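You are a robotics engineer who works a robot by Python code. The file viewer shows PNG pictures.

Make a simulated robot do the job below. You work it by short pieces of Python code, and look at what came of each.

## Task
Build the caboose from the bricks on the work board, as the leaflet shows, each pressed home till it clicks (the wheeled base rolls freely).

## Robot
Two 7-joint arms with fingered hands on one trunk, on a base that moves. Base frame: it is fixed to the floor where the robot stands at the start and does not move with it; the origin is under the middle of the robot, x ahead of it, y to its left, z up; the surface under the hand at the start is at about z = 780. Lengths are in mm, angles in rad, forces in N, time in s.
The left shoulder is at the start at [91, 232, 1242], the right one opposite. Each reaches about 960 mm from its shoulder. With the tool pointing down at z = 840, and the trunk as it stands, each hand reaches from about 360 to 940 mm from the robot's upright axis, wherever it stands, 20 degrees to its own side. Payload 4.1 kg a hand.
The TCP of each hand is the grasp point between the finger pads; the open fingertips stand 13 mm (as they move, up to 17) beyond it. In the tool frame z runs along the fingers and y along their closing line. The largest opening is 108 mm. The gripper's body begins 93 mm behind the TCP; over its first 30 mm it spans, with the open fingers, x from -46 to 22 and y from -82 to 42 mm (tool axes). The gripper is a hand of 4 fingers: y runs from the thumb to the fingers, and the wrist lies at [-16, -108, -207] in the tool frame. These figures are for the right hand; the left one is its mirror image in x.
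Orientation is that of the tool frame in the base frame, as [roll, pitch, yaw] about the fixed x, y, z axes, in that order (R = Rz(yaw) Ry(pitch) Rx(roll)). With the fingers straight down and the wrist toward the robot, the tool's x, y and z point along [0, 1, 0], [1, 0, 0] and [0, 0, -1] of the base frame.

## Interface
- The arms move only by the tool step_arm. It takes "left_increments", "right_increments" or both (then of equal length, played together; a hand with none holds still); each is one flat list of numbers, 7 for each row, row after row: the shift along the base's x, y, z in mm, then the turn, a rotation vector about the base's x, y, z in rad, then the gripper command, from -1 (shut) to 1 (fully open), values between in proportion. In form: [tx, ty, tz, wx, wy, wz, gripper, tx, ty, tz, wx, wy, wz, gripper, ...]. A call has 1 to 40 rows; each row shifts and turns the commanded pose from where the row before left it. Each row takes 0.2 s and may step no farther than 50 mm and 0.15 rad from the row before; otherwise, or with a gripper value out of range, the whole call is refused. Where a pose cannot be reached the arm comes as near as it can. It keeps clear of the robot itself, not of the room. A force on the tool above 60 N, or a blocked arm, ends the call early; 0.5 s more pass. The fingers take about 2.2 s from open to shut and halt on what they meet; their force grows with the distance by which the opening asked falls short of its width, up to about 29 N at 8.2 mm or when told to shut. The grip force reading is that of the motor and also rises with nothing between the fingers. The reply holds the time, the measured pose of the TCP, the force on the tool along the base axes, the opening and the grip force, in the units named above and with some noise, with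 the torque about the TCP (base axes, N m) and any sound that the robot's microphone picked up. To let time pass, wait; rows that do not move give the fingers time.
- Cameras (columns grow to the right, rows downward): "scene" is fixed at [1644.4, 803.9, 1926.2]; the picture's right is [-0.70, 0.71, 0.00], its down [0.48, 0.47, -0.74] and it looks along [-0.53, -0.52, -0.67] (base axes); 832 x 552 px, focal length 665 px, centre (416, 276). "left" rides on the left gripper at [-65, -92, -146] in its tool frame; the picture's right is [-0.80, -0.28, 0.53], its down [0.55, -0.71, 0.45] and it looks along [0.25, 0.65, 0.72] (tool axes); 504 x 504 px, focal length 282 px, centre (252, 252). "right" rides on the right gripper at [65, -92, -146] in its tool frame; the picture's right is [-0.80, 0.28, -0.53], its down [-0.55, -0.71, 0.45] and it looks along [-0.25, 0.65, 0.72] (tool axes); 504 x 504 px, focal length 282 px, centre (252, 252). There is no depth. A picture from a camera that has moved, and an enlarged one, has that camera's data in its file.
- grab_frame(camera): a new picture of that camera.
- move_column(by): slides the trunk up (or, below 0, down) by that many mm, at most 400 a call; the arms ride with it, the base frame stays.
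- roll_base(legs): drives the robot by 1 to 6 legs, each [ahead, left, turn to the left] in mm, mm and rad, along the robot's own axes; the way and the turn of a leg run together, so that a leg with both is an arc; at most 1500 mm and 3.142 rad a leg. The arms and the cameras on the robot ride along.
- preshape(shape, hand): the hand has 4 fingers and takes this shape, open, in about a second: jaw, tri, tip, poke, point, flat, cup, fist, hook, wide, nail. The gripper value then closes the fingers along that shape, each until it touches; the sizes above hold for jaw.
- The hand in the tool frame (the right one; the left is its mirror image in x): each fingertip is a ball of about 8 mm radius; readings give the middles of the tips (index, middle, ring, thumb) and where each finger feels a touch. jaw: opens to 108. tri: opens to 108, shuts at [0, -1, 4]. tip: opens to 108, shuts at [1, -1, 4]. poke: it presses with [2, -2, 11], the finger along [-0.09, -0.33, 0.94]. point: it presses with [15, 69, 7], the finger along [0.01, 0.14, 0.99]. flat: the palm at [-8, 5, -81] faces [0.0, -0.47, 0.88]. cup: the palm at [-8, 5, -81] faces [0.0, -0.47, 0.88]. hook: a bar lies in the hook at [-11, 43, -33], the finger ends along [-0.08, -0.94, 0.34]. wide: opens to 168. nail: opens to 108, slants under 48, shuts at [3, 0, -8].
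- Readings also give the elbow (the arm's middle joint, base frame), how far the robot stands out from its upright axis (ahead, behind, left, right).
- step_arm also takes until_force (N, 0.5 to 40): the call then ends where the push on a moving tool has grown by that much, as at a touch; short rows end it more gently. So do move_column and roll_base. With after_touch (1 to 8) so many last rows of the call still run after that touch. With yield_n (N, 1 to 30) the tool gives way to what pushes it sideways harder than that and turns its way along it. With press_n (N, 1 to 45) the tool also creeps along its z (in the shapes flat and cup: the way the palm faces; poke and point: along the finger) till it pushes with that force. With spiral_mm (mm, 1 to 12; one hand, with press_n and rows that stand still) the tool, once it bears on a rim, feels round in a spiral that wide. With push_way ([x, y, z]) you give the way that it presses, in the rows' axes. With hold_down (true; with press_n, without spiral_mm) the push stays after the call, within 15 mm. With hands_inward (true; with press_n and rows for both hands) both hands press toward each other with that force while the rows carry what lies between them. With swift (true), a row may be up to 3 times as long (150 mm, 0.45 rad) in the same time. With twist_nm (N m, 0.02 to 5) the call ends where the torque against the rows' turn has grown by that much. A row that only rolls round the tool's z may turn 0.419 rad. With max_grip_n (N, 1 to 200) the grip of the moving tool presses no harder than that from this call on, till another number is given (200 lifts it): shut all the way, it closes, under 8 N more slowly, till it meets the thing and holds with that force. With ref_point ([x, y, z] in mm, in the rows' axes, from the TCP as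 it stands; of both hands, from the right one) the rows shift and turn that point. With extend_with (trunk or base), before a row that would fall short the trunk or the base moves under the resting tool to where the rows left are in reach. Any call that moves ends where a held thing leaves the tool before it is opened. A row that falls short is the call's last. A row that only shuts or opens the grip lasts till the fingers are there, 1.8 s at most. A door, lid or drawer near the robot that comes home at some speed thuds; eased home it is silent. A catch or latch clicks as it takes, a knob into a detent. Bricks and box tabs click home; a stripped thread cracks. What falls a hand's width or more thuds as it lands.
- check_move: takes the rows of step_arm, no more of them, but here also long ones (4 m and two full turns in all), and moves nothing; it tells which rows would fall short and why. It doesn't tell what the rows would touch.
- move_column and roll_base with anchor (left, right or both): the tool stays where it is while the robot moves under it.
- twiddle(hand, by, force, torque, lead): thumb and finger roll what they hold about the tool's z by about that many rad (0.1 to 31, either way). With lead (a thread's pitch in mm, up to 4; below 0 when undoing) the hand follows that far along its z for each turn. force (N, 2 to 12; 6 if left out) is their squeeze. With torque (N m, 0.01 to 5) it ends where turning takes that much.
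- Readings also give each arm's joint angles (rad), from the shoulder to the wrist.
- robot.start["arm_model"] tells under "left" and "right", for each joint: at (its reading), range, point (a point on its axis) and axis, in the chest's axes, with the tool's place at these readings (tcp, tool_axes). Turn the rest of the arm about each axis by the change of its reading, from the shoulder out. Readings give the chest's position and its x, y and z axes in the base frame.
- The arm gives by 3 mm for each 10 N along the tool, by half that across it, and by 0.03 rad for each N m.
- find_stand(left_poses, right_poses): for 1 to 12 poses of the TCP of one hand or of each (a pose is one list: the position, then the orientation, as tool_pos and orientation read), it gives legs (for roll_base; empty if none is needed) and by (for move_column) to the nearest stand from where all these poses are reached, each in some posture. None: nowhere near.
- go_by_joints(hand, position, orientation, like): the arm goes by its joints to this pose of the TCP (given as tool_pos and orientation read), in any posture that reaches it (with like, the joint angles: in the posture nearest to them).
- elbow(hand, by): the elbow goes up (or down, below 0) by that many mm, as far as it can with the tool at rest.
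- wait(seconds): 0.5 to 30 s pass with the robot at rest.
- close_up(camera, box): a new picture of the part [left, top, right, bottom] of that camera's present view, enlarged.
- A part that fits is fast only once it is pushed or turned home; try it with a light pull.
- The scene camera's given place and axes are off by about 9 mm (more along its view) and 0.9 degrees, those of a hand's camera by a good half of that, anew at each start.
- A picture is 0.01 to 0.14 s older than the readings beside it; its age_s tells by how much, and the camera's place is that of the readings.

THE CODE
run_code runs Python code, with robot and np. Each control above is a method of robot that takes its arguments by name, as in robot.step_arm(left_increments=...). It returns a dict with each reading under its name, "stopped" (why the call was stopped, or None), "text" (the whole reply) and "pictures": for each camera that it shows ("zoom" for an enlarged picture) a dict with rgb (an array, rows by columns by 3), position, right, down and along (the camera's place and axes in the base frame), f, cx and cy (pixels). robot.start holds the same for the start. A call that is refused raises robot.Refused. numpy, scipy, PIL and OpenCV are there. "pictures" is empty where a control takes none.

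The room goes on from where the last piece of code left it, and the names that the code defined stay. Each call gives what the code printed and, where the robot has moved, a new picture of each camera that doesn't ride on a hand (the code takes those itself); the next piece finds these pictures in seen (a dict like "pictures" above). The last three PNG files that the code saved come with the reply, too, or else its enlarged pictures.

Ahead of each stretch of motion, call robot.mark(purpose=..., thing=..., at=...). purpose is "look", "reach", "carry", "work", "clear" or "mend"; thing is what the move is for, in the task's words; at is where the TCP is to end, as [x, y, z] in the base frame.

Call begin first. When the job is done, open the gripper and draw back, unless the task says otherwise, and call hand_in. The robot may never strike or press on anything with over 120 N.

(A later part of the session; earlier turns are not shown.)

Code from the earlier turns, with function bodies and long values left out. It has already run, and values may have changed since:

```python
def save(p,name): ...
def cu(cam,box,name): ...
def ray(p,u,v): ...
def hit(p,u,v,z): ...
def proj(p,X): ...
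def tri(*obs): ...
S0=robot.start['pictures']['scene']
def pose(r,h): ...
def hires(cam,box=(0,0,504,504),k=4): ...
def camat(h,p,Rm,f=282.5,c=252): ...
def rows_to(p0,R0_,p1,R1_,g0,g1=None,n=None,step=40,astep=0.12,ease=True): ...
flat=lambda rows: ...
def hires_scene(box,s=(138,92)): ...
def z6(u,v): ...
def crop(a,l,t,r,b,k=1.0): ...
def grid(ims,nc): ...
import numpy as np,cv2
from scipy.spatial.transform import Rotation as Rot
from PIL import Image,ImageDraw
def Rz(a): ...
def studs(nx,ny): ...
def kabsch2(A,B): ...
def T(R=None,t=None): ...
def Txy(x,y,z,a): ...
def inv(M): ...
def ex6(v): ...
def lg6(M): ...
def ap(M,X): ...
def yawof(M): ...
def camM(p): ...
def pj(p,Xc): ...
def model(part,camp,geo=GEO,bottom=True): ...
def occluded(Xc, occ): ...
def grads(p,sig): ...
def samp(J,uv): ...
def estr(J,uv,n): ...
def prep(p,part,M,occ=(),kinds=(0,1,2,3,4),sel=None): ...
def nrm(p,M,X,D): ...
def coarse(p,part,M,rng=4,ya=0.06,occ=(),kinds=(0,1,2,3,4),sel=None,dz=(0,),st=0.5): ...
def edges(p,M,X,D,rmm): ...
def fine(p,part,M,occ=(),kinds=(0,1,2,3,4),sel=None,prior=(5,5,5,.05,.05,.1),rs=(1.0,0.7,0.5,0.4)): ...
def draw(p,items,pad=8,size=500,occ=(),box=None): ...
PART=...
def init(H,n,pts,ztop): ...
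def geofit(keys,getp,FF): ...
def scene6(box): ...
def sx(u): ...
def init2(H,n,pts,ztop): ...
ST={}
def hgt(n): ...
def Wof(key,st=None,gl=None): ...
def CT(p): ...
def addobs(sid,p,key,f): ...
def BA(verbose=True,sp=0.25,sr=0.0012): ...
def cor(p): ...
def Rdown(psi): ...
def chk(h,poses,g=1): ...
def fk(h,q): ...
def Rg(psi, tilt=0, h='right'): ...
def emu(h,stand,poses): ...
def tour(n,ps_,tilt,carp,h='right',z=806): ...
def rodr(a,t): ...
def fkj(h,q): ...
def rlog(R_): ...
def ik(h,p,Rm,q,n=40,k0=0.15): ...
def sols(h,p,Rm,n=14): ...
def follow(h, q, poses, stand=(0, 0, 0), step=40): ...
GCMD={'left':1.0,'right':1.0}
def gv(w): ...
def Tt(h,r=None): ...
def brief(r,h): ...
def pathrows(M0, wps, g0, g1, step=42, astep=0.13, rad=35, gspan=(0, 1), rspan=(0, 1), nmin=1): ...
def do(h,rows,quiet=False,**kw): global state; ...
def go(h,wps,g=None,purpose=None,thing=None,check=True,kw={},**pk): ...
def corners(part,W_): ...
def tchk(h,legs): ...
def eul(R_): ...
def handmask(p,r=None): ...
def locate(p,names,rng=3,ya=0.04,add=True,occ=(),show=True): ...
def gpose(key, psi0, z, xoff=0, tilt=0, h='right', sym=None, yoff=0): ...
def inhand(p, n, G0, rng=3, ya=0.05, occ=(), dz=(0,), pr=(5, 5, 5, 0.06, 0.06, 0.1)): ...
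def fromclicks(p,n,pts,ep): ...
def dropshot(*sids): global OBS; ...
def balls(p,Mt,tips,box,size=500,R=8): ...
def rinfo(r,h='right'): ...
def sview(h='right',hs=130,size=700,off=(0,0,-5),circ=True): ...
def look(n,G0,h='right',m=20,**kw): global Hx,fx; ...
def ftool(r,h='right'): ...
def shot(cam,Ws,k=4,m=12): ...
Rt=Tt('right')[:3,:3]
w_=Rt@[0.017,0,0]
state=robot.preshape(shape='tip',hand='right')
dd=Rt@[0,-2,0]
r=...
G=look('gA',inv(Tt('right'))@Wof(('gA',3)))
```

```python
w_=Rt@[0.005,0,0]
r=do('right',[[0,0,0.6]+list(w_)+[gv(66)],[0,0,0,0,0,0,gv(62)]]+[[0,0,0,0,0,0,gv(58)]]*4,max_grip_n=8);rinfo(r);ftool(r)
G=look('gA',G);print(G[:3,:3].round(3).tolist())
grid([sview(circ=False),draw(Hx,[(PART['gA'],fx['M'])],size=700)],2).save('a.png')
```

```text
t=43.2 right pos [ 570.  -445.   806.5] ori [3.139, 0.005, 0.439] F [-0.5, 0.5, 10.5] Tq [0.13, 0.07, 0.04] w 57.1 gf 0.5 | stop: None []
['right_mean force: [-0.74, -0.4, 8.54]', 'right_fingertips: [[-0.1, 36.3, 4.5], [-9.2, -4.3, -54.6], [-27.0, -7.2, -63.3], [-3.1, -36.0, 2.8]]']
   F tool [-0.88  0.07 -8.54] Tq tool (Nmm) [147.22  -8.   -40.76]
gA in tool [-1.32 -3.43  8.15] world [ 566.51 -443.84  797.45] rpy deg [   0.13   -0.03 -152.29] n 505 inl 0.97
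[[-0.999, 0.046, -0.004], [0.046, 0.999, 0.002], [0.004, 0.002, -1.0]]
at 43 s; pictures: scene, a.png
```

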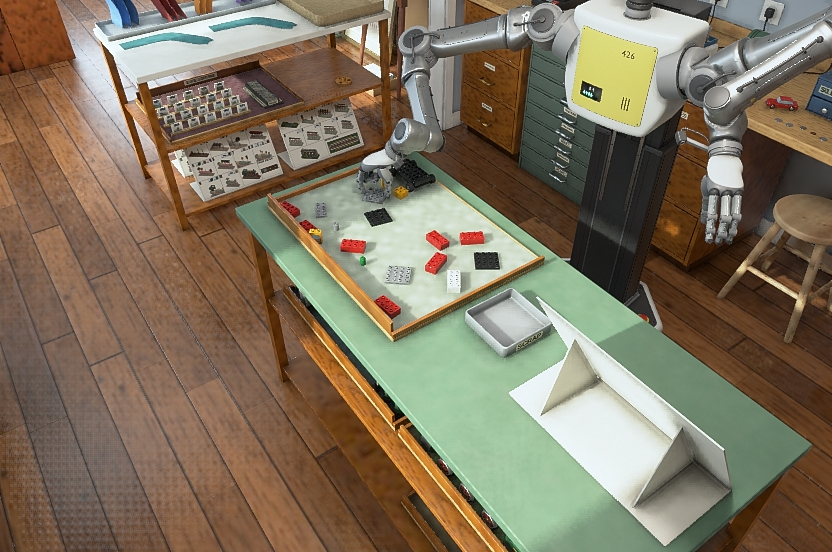

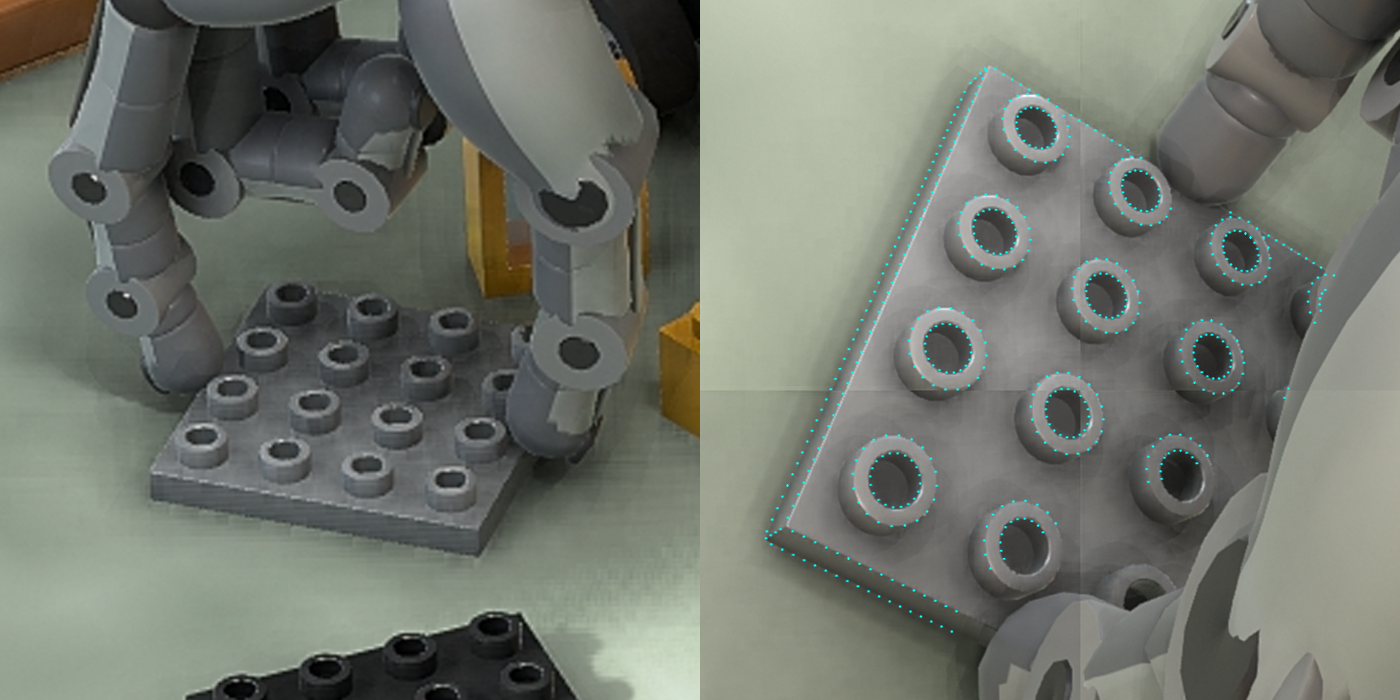

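```python
def sshot(Xw):
    g=dict(S0);g['cam']='scene';u=pj(g,ap(inv(CT(g)),Xw));l=int(np.clip(u[0]-69,0,694));t=int(np.clip(u[1]-46,0,460))
    S=robot.close_up(camera='scene',box=[l,t,l+138,t+92])['pictures']['zoom'];S['cam']='scene';return S
W_=Hx['tool']@G;Sx=sshot(W_[:3,3]);M=inv(CT(Sx))@W_
M,_=coarse(Sx,PART['gA'],M,3,.03,kinds=(0,1,2));fs=fine(Sx,PART['gA'],M,kinds=(0,1,2),prior=(3,3,.3,.003,.003,.05),rs=(1,.8,.8));print(fs['inl'],(CT(Sx)@fs['M'])[:3,3])
Hh=shot('right',[corners(PART['gA'],W_)],k=6,m=30);handmask(Hh);Gh,fh=inhand(Hh,'gA',G)
def localview(p,M,c,hs_mm,circs,size=600):
    u=pj(p,ap(M,c));ppm=p['f']/ap(M,c)[2];hs=hs_mm*ppm;k=size/2/hs;A=np.array([[k,0,-(u[0]-hs-.5)*k-.5],[0,k,-(u[1]-hs-.5)*k-.5]])
    im=cv2.warpAffine(p['rgb'],A,(size,size),flags=cv2.INTER_CUBIC);im=np.clip((im/255.)**0.8*290,0,255).astype(np.uint8)
    for cc,R_,col in circs:
        Xc=ap(M,cc);d=Xc/np.linalg.norm(Xc);e1=np.cross(d,[0,1,0]);e1/=np.linalg.norm(e1);e2=np.cross(d,e1)
        for a in np.linspace(0,6.28,48):
            q=(pj(p,Xc+R_*(np.cos(a)*e1+np.sin(a)*e2))-(u-hs))*k;cv2.circle(im,(int(q[0]),int(q[1])),1,col,-1)
    return Image.fromarray(im)
tp=ap(inv(G),[state['right_fingertips'][i] for i in(0,3)]);print(tp)
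grid([localview(p,M,c,20,[(c,8,(255,0,255))]) for p,M in((Sx,fs['M']),(Hh,fh['M'])) for c in tp],2).save('a.png')
```

```text
0.669576059850374 [ 566.1  -444.6   797.44]
gA in tool [-1.43 -3.24  8.4 ] world [ 566.49 -444.06  797.2 ] rpy deg [   0.27   -0.08 -152.25] n 505 inl 0.93
[[  0.61  39.74   3.71]
 [  0.24 -32.63   5.3 ]]
at 43 s; pictures: a.png
```

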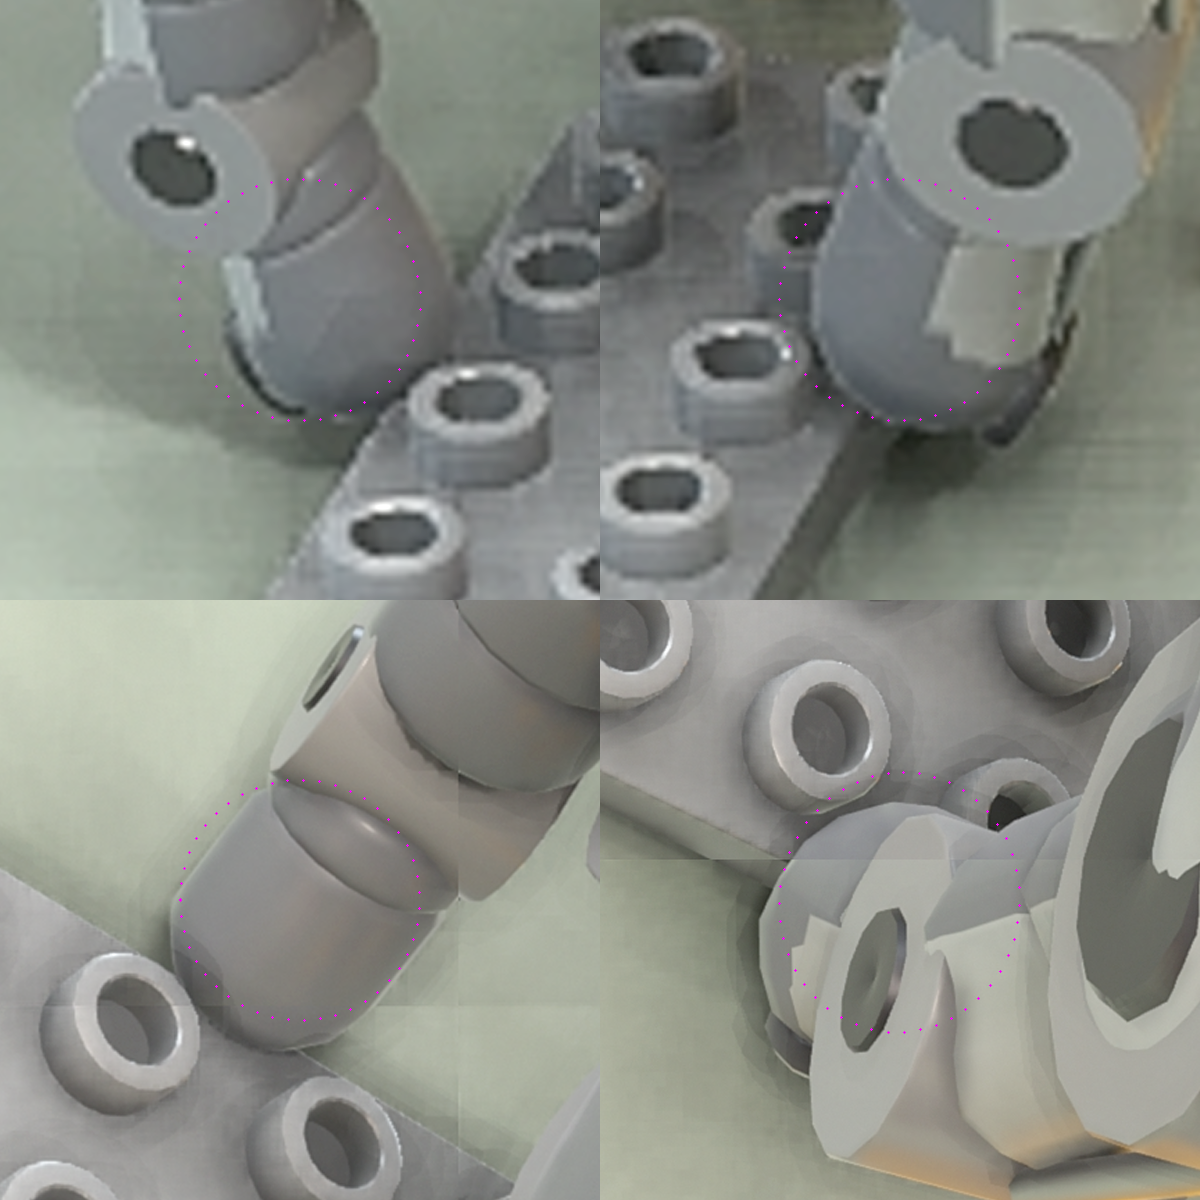

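```python
r=do('right',[[0,0,0,0,0,0,gv(54)]]*3,max_grip_n=8);rinfo(r);ftool(r)
G=look('gA',G);print(G[:3,:3].round(3).tolist())
sview(circ=False).save('a.png')
```

```text
t=44.5 right pos [ 568.8 -446.   807. ] ori [3.129, 0.002, 0.433] F [0.2, -2.0, 6.4] Tq [0.02, 0.05, 0.0] w 48.0 gf 1.1 | stop: None []
['right_mean force: [-1.1, -0.27, 8.95]', 'right_fingertips: [[0.1, 31.9, 4.5], [-8.5, -3.3, -56.4], [-26.5, -6.5, -65.2], [-3.2, -30.4, 2.6]]']
   F tool [-1.13 -0.1  -8.95] Tq tool (Nmm) [ 39.13 -36.99  -0.54]
gA in tool [-0.9  -4.54  7.75] world [ 567.21 -442.67  798.82] rpy deg [   0.16   -0.02 -152.44] n 475 inl 0.96
[[-0.999, 0.047, -0.001], [0.047, 0.999, 0.009], [0.001, 0.009, -1.0]]
at 45 s; pictures: scene, a.png
```

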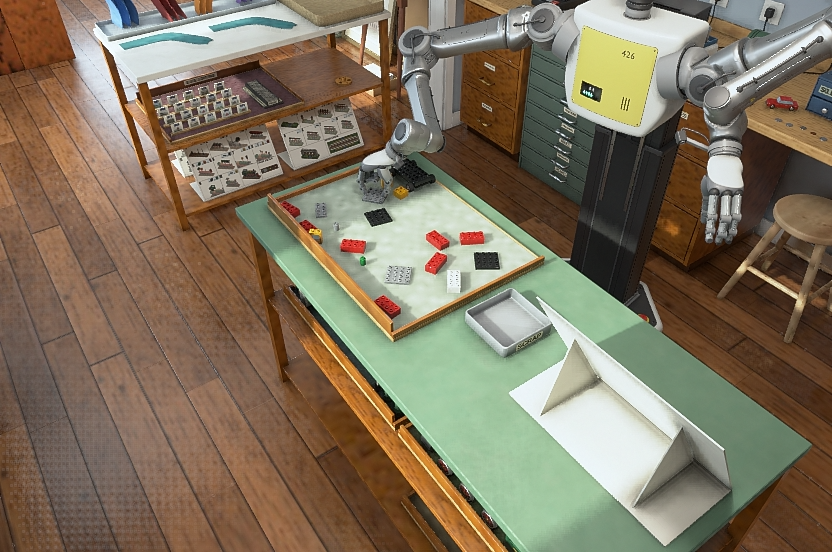

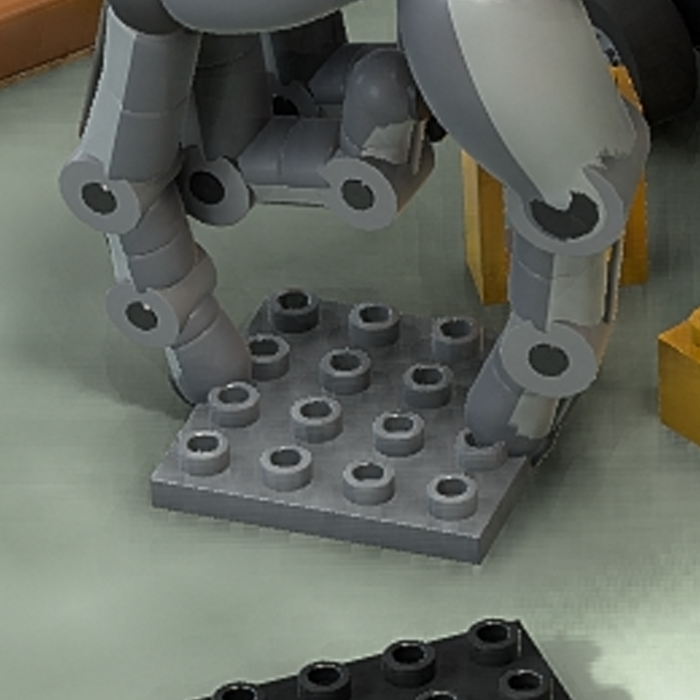

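```python
r=do('right',[[0,0,0,0,0,0,gv(42)]]*4,max_grip_n=8);rinfo(r);ftool(r)
G=look('gA',G);print(G[:3,:3].round(3).tolist())
grid([sview(circ=False),draw(Hx,[(PART['gA'],fx['M'])],size=700)],2).save('a.png')
```

```text
t=46.0 right pos [ 570.1 -444.8  805.9] ori [3.137, -0.002, 0.437] F [0.0, 0.2, 7.0] Tq [0.06, -0.09, 0.02] w 39.6 gf 0.7 | stop: None []
['right_mean force: [0.21, -0.17, 8.21]', 'right_fingertips: [[1.4, 25.9, 4.3], [-8.8, -4.0, -55.0], [-26.8, -7.3, -63.6], [-1.5, -27.9, 2.7]]']
   F tool [ 0.13  0.28 -8.21] Tq tool (Nmm) [ 16.31 107.03 -19.48]
gA in tool [-3.43 -7.31  8.83] world [ 564.42 -439.93  797.51] rpy deg [   0.51    0.22 -148.84] n 427 inl 0.35
[[-0.994, 0.108, -0.003], [0.108, 0.994, -0.004], [0.003, -0.005, -1.0]]
at 46 s; pictures: scene, a.png
```

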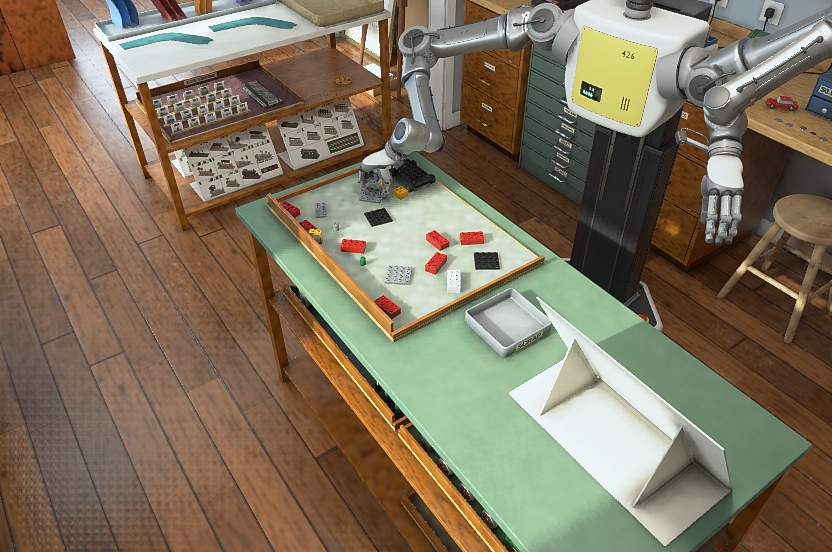

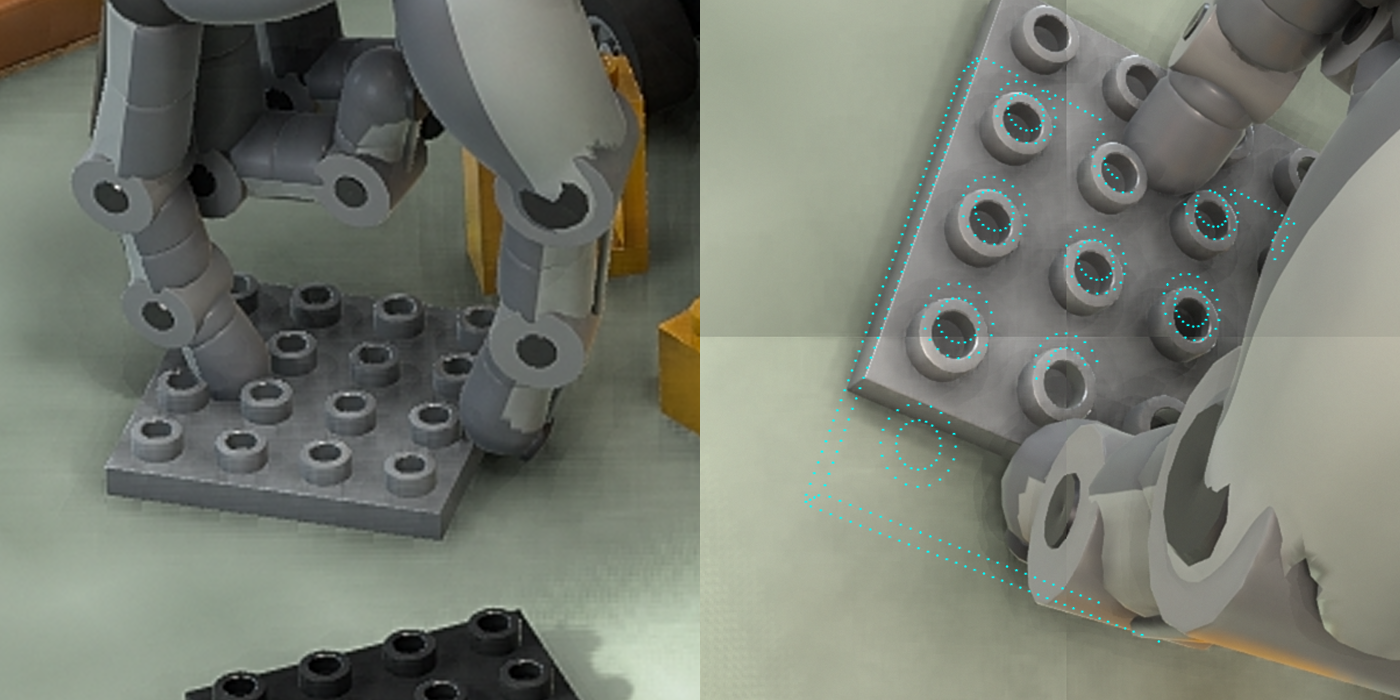

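```python
G=look('gA',G@T(None,[0,0,0]),rng=18);print(G[:3,:3].round(3).tolist())
W_=Hx['tool']@G;Sx=sshot(W_[:3,3]);M=inv(CT(Sx))@W_
M,_=coarse(Sx,PART['gA'],M,3,.03,kinds=(0,1,2));fs=fine(Sx,PART['gA'],M,kinds=(0,1,2),prior=(3,3,.3,.01,.01,.05),rs=(1,.8,.8));print(fs['inl'],(CT(Sx)@fs['M'])[:3,3])
Hh=shot('right',[corners(PART['gA'],W_)],k=6,m=30);handmask(Hh);Gh,fh=inhand(Hh,'gA',G)
tp=ap(inv(G),np.array([state['right_fingertips'][i] for i in(0,3)])+[0,-2.4,0]);print(tp)
grid([localview(p,M,c,22,[(c,8,(255,0,255))]) for p,M in((Sx,fs['M']),(Hh,fh['M'])) for c in tp],2).save('a.png')
```

```text
gA in tool [-1.8   6.24  7.89] world [ 571.61 -451.52  798.5 ] rpy deg [   0.2    -0.27 -149.03] n 430 inl 0.95
[[-0.994, 0.105, 0.006], [0.105, 0.994, -0.0], [-0.006, 0.001, -1.0]]
0.6047381546134664 [ 571.48 -451.97  798.47]
gA in tool [-1.89  6.41  8.11] world [ 571.6  -451.72  798.28] rpy deg [   0.33   -0.22 -148.99] n 431 inl 0.93
[[ -1.34  17.5    3.61]
 [ -4.11 -36.31   5.19]]
at 46 s; pictures: a.png
```

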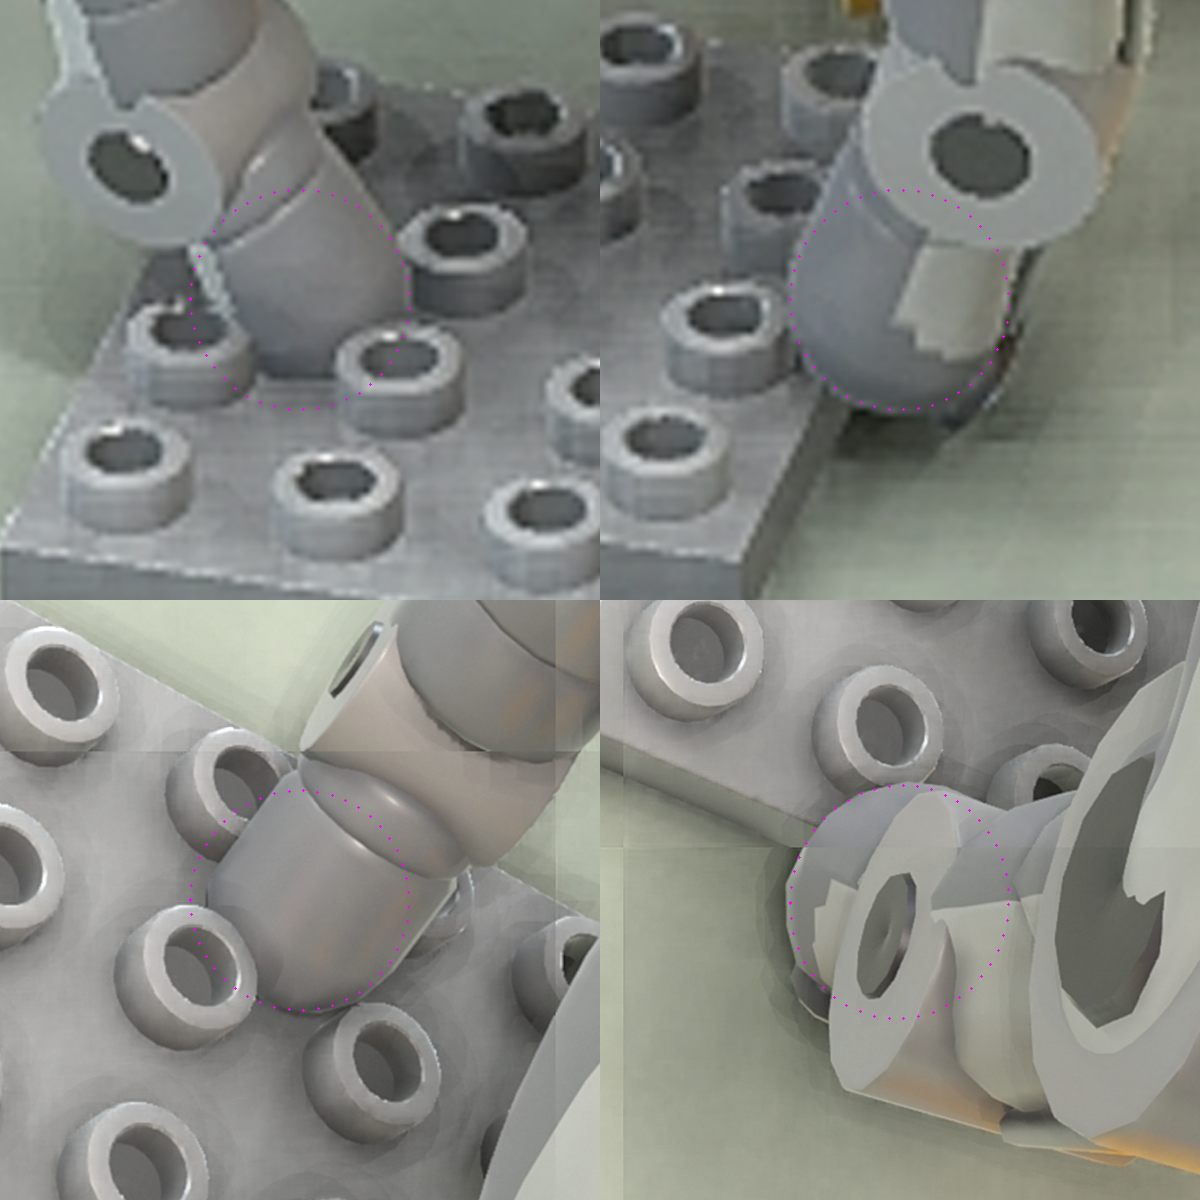

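```python
r=do('right',[[0,0,z,0,0,0,gv(42)] for z in(2,2,1,0,0,0)]);rinfo(r);ftool(r)
G=look('gA',G@T(None,[0,0,-2]),dz=(-3,0,3));print(G[:3,:3].round(3).tolist())
sview(circ=False).save('a.png')
```

```text
t=47.4 right pos [ 569.8 -445.4  807.3] ori [3.136, 0.002, 0.436] F [1.8, 0.7, 2.3] Tq [0.03, 0.06, -0.02] w 41.9 gf 0.1 | stop: stopped in row 5 (right hand): the held thing left the tool; the commanded pose is now the measured one ['stopped in row 5 (right hand): the held thing left the tool; the commanded pose is now the measured one']
['right_mean force: [0.33, -1.87, 3.43]', 'right_fingertips: [[1.5, 26.8, 4.3], [-10.0, -3.6, -51.0], [-27.2, -7.0, -59.2], [-1.9, -29.1, 2.5]]']
   F tool [-0.5   1.85 -3.42] Tq tool (Nmm) [ 52.57 -41.83  19.66]
gA in tool [ 1.28  7.99 10.31] world [ 573.28 -454.1   798.62] rpy deg [   0.86   -1.22 -149.28] n 527 inl 0.37
[[-0.995, 0.101, 0.017], [0.101, 0.995, -0.011], [-0.018, -0.009, -1.0]]
at 49 s; pictures: scene, a.png
```

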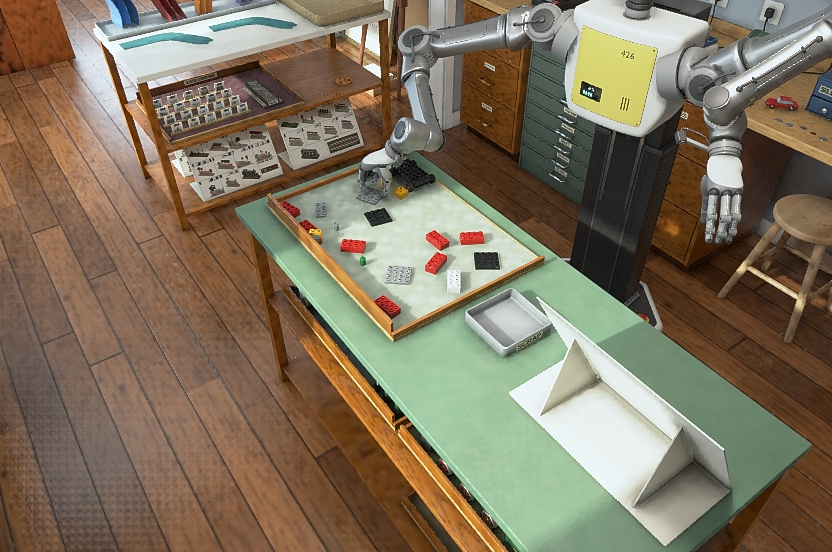

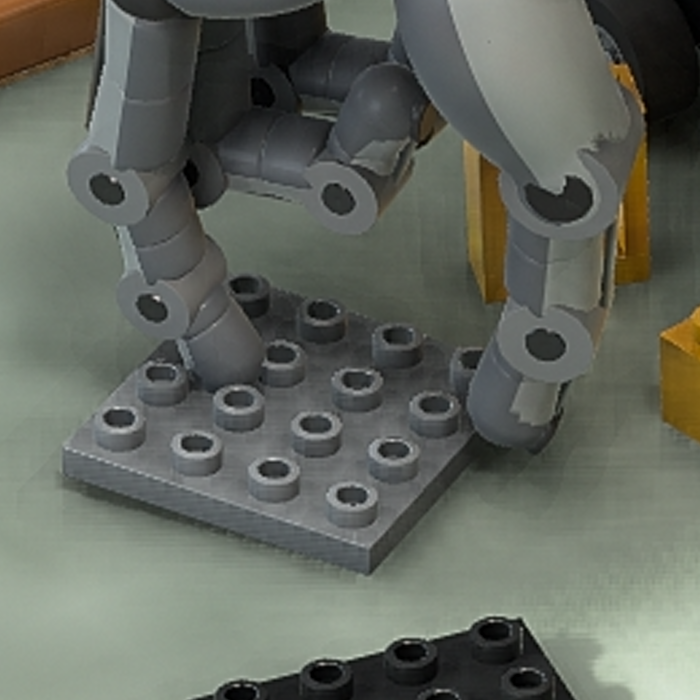

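```python
Hx=shot('right',[corners(PART['gA'],Tt('right')@G)],m=30);handmask(Hx)
save(Hx['full'],'b.png')
Sx=sshot(Tt('right')[:3,3]);save(Sx,'a.png')
```

```text
at 54 s; pictures: b.png, a.png
```

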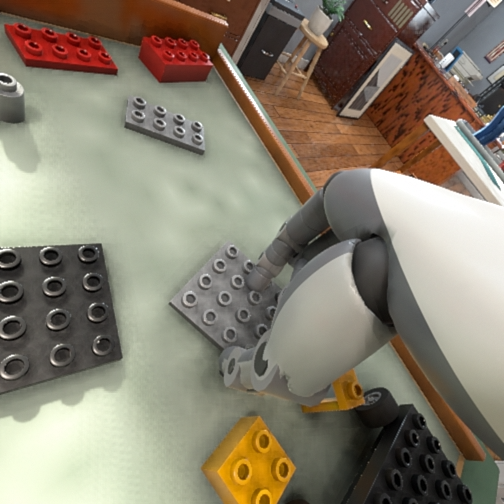

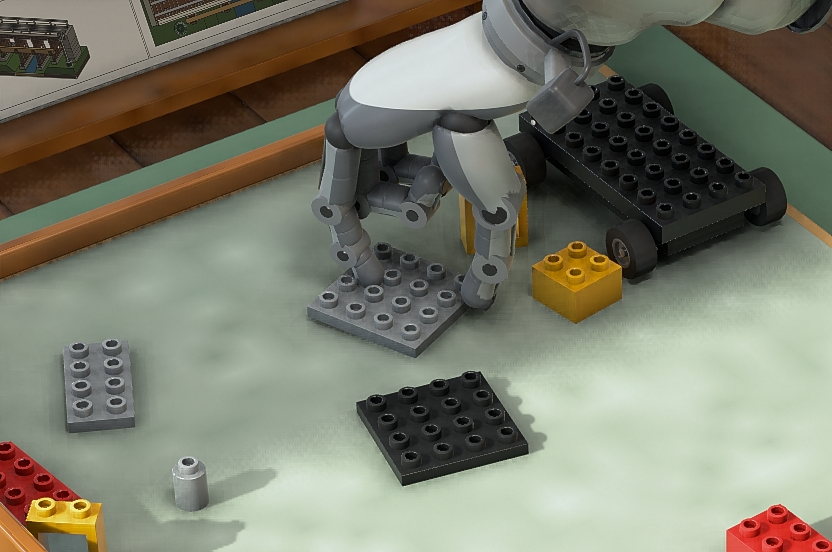

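```python
robot.mark(purpose='mend',thing='grey 4x4 plate',at=[572.,-450.,815.])
dd=Rt@[0,1,0]
r=do('right',[[dd[0],dd[1],0,0,0,0,gv(w)] for w in(52,62,72,82,92,102,108)]+[[0,0,3,0,0,0,1],[0,0,4,0,0,0,1],[0,0,0,0,0,0,1]],max_grip_n=200);rinfo(r);ftool(r)
save(robot.grab_frame(camera='right')['pictures']['right'],'b.png')
Sx=sshot(Tt('right')[:3,3]);save(Sx,'a.png')
```

```text
t=64.0 right pos [ 571.1 -451.   815.7] ori [3.137, -0.003, 0.439] F [1.0, 1.7, 5.9] Tq [0.0, -0.22, 0.03] w 99.3 gf 0.1 | stop: None []
['right_fingertips: [[0.4, 56.3, 4.8], [-10.0, -3.6, -51.0], [-27.2, -7.0, -59.2], [-7.0, -61.4, 1.9]]', 'right_touch: [[-0.5, 59.5, 4.6], -, -, -]']
   F tool [ 1.65 -1.09 -5.9 ] Tq tool (Nmm) [-93.42 199.28 -29.37]
at 65 s; pictures: scene, b.png, a.png
```

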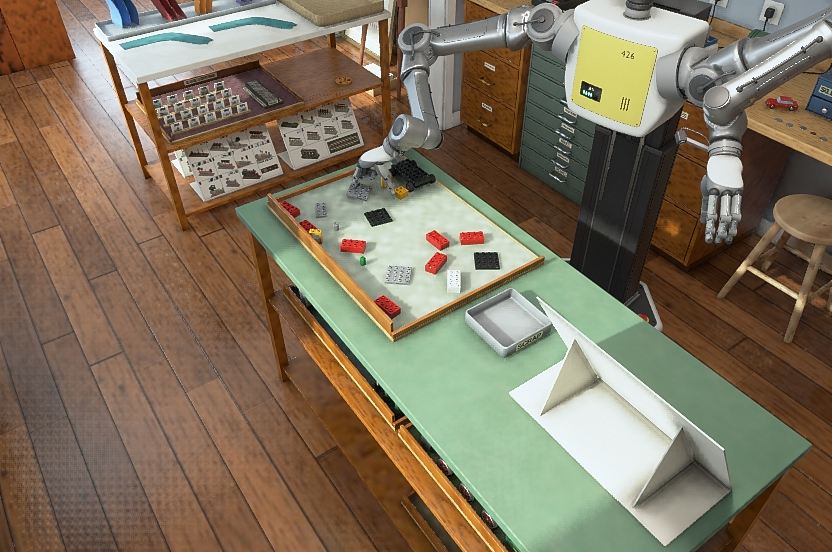

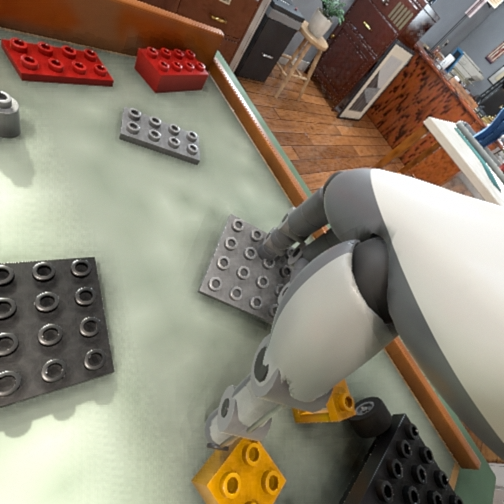

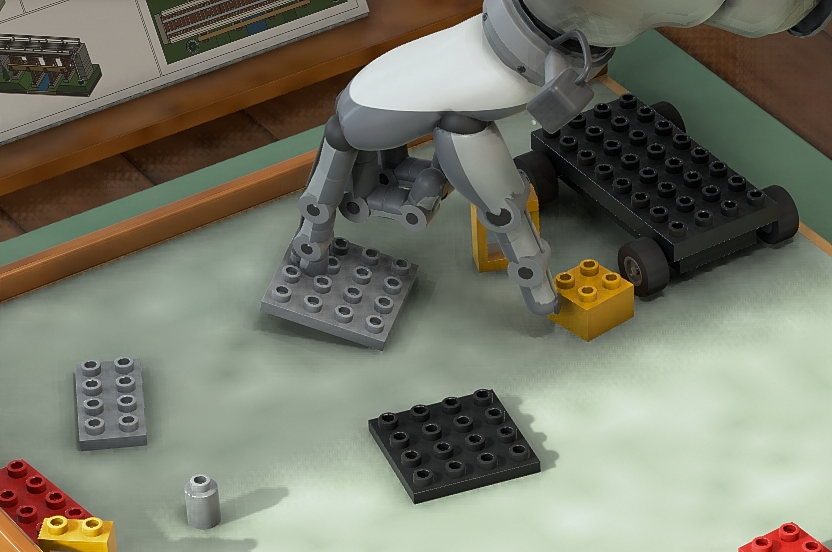

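```python
state=robot.wait(seconds=0.6);brief(state,'right');rinfo(state);ftool(state)
Hx=shot('right',[ap(Tt('right'),[[a,b,10] for a in(-45,45) for b in(-10,85)])],k=4,m=10);handmask(Hx)
Sx=sshot(ap(Tt('right'),[0,40,5]))
grid([Image.fromarray(Hx['rgb']).resize((700,int(700*Hx['rgb'].shape[0]/Hx['rgb'].shape[1]))),balls(Sx,Tt('right'),[],(416,276,130),size=700)],2).save('a.png');print(Hx['org'],Hx['rgb'].shape)
```

```text
t=67.7 right pos [ 572.1 -452.   815.8] ori [3.134, -0.002, 0.436] F [-0.8, 0.0, 4.5] Tq [0.03, -0.08, 0.03] w 99.3 gf 0.0 | stop: None []
['right_mean force: [1.03, 0.5, 4.54]', 'right_fingertips: [[0.9, 57.7, 4.0], [-10.0, -3.6, -51.0], [-27.2, -7.0, -59.2], [-7.0, -61.4, 1.9]]']
   F tool [ 1.15  0.02 -4.54] Tq tool (Nmm) [ -6.53  85.41 -29.37]
(119, 153) (1008, 1008, 3)
at 69 s; pictures: scene, a.png
```

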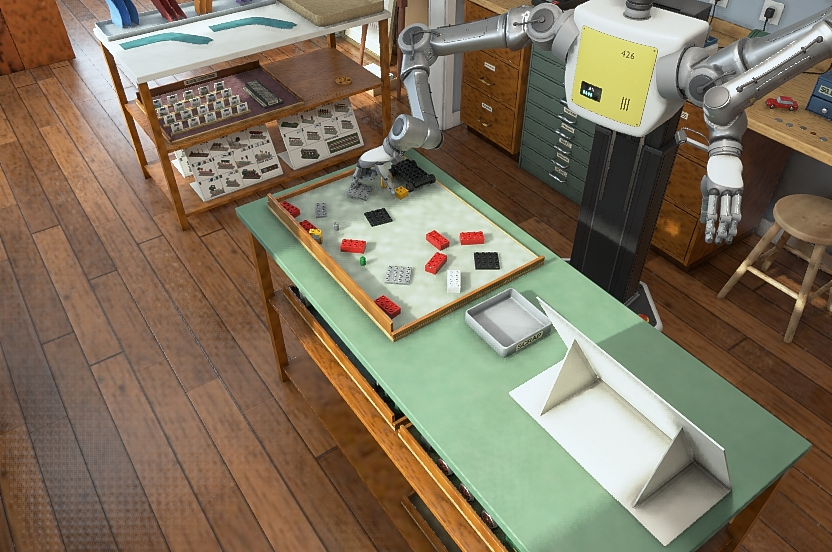

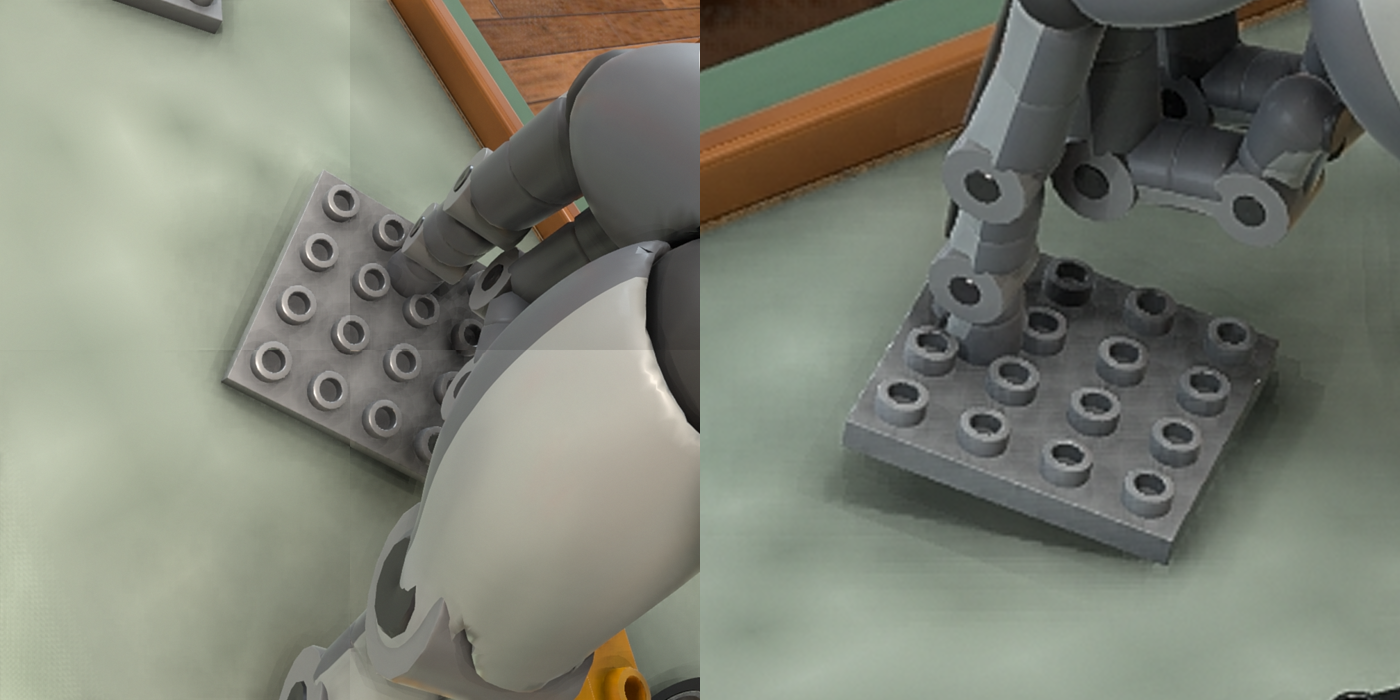

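```python
robot.mark(purpose='mend',thing='grey 4x4 plate',at=[572.,-452.,822.])
r=do('right',[[0,0,3.5,0,0,0,1],[0,0,3.5,0,0,0,1]]);ftool(r)
state=robot.preshape(shape='tri',hand='right');brief(state,'right');rinfo(state);ftool(state)
save(robot.grab_frame(camera='right')['pictures']['right'],'b.png')
Sx=sshot(ap(Tt('right'),[0,40,5]));balls(Sx,Tt('right'),[],(416,276,170),size=700).save('a.png')
```

```text
t=69.8 right pos [ 571.9 -452.3  821.9] ori [3.133, -0.002, 0.436] F [-0.2, -0.2, 4.4] Tq [-0.03, -0.17, 0.02] w 99.4 gf 0.1 | stop: None []
   F tool [-0.26  0.13 -4.4 ] Tq tool (Nmm) [-98.95 141.6  -18.98]
t=70.8 right pos [ 570.8 -452.7  821.7] ori [3.133, 0.0, 0.434] F [-2.7, -0.6, 7.1] Tq [-0.11, -0.09, -0.14] w 98.2 gf 0.0 | stop: None []
['right_fingertips: [[7.6, 60.4, 4.1], [-9.4, 51.1, 4.1], [-27.2, -7.0, -59.2], [-7.0, -61.4, 1.9]]', 'right_touch: [[5.8, 64.8, 5.5], [-10.7, 53.6, 9.6], -, -]']
   F tool [-2.7  -0.53 -7.1 ] Tq tool (Nmm) [-137.65   34.2   140.3 ]
at 71 s; pictures: scene, b.png, a.png
```

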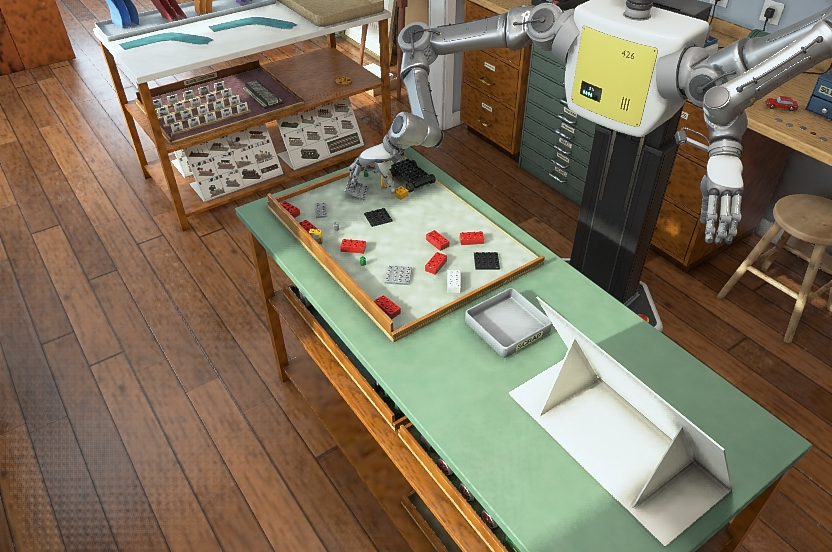

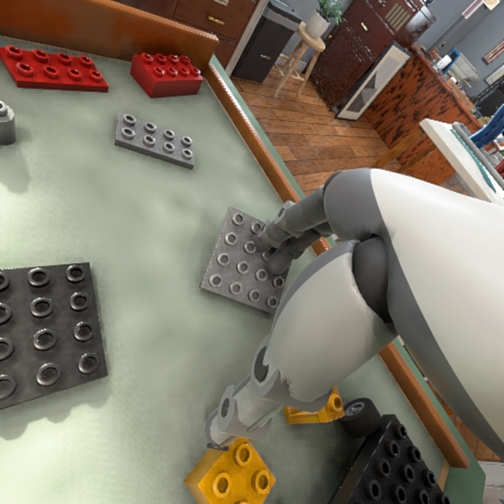

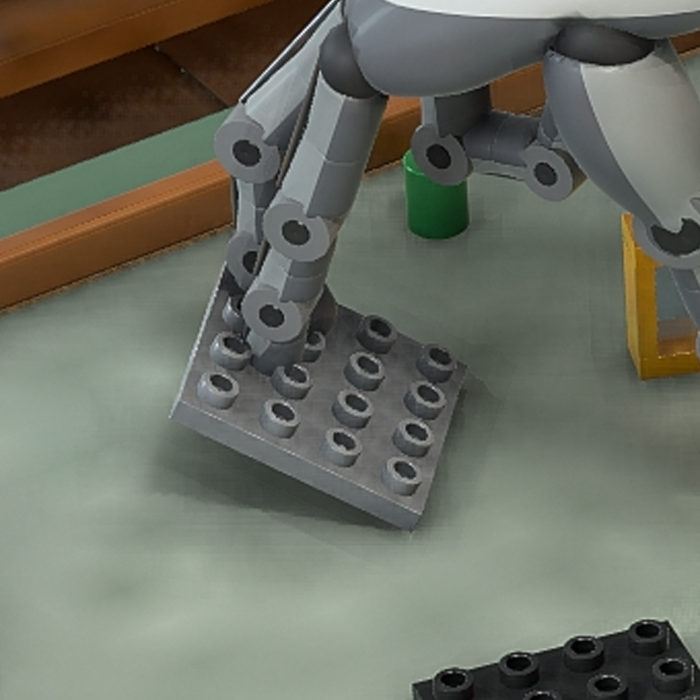

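```python
M0=Tt('right');tipw=ap(M0,[0,57,4]);print(tipw)
R1=M0[:3,:3]@Rot.from_rotvec([np.radians(20),0,0]).as_matrix()
M1=T(R1,np.array([tipw[0],tipw[1],815])-R1@[0,35,4.5]);print(M1[:3,3])
go('right',[M1],g=gv(54),purpose='mend',thing='grey 4x4 plate',nmin=8,kw=dict(max_grip_n=200));rinfo(state);ftool(state)
save(robot.grab_frame(camera='right')['pictures']['right'],'b.png')
Sx=sshot(ap(Tt('right'),[0,25,5]));balls(Sx,Tt('right'),[],(416,276,150),size=700).save('a.png')
```

```text
[ 594.78 -504.44  818.19]
[ 581.54 -475.88  830.93]
t=77.2 right pos [ 582.1 -474.9  831.3] ori [-2.797, 0.002, 0.438] F [0.6, -0.2, 0.1] Tq [0.01, 0.0, 0.05] w 52.3 gf 0.0 | stop: None []
   err [0.56 0.98 0.37] [2.89 3.55 4.  ] rows 8
['right_fingertips: [[9.5, 35.1, 4.6], [-8.6, 34.6, 3.6], [-27.2, -8.6, -60.8], [-2.9, -30.1, 1.9]]']
   F tool [ 0.46  0.38 -0.24] Tq tool (Nmm) [  8.96 -12.9  -48.51]
at 77 s; pictures: scene, b.png, a.png
```

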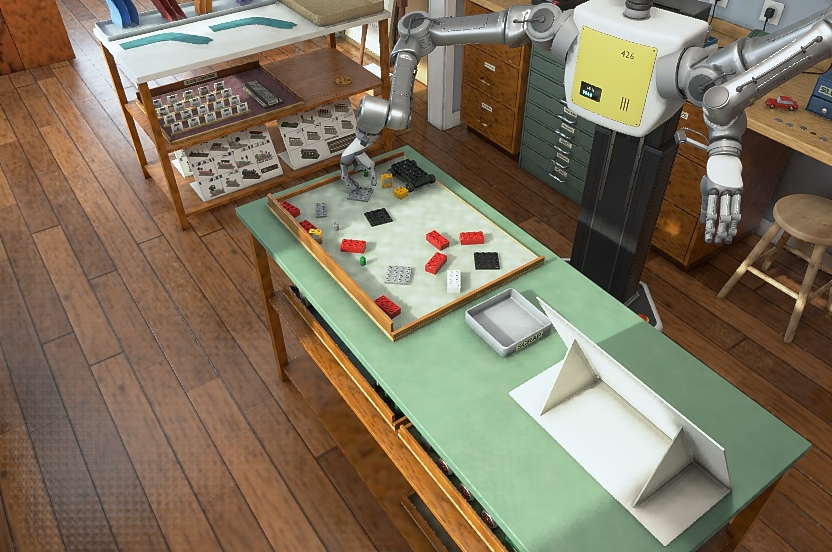

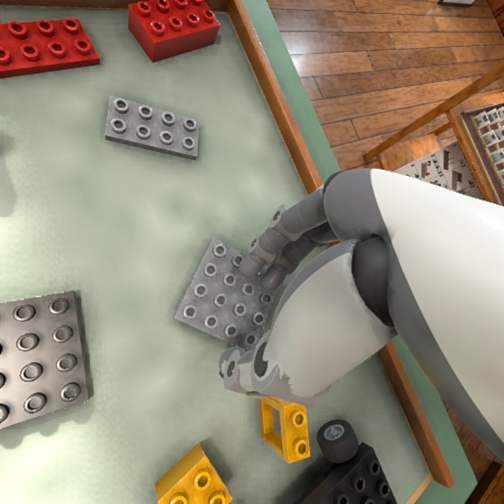

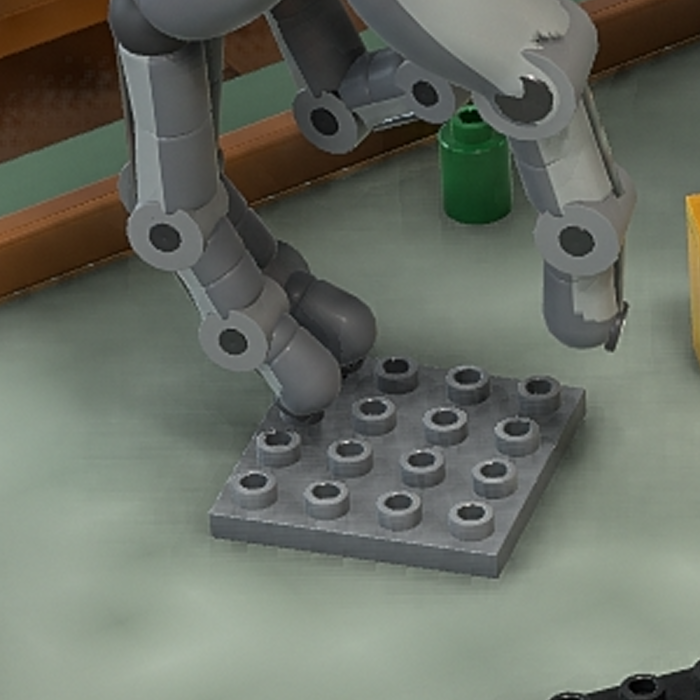

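```python
Hx=shot('right',[corners(PART['gA'],Txy(590,-490,798,0))],m=25);handmask(Hx)
fromclicks(Hx,'gA',[(222,251),(190,312),(256,340),(276,286)],4)
import inspect
o,ims=locate(Hx,[('gA',4)],rng=6,ya=0.15)
_BA=BA
def BA(verbose=True): _BA(verbose,sp=0.6,sr=0.0018)
BA();print(ST['gA',4][:2],np.degrees(ST['gA',4][2]))
ims[0].save('a.png')
def Rp(psi,tilt=0,pitch=0,h='right'):
    # yaw, then pitch (thumb up >0) about the level x axis, then lean to the index side
    return Rdown(psi)@Rot.from_rotvec([np.radians(pitch),0,0]).as_matrix()@Rot.from_rotvec([0,-np.radians(tilt)*(1 if h=='right' else -1),0]).as_matrix()
x,y,a=ST['gA',4];psi=np.degrees(a)+90
print(psi,tchk('right',[[T(Rp(psi,50,-2.3),[x,y,840])],[T(Rp(psi,50,-2.3),[x,y,802])],[[x,y,870],[419,-470,870],T(Rp(-10,50,-2.3),[419,-470,835])],[T(Rp(-10,50,-2.3),[433,-390,835])],[T(Rp(-10,50,-2.3),[433,-390,915])],[T(Rp(-10,50,-2.3),[419,-470,915])]]))
```

```text
('gA', 4) d [2.14 0.71 0.54] dyaw 1.38 n 621 inl 0.97
left [-0.01  0.74  2.45 -0.14  2.62  2.42] sd [1.79 1.82 2.13 3.08 2.72 2.63]
right [ 3.43  0.12  3.22  6.87 -7.11  1.78] sd [1.59 1.48 1.97 1.87 1.75 2.07]
scene [-2.24 -7.12  4.72  8.89 -4.5   3.62] sd [4.25 2.3  2.28 0.71 1.78 1.66]
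zt 791.69 2.34 hb 32.02 chi med 1.1 bad []
[ 592.92 -481.39] -149.56994958549325
-59.56994958549325 (26, 'every row is in reach')
at 77 s; pictures: scene, a.png
```

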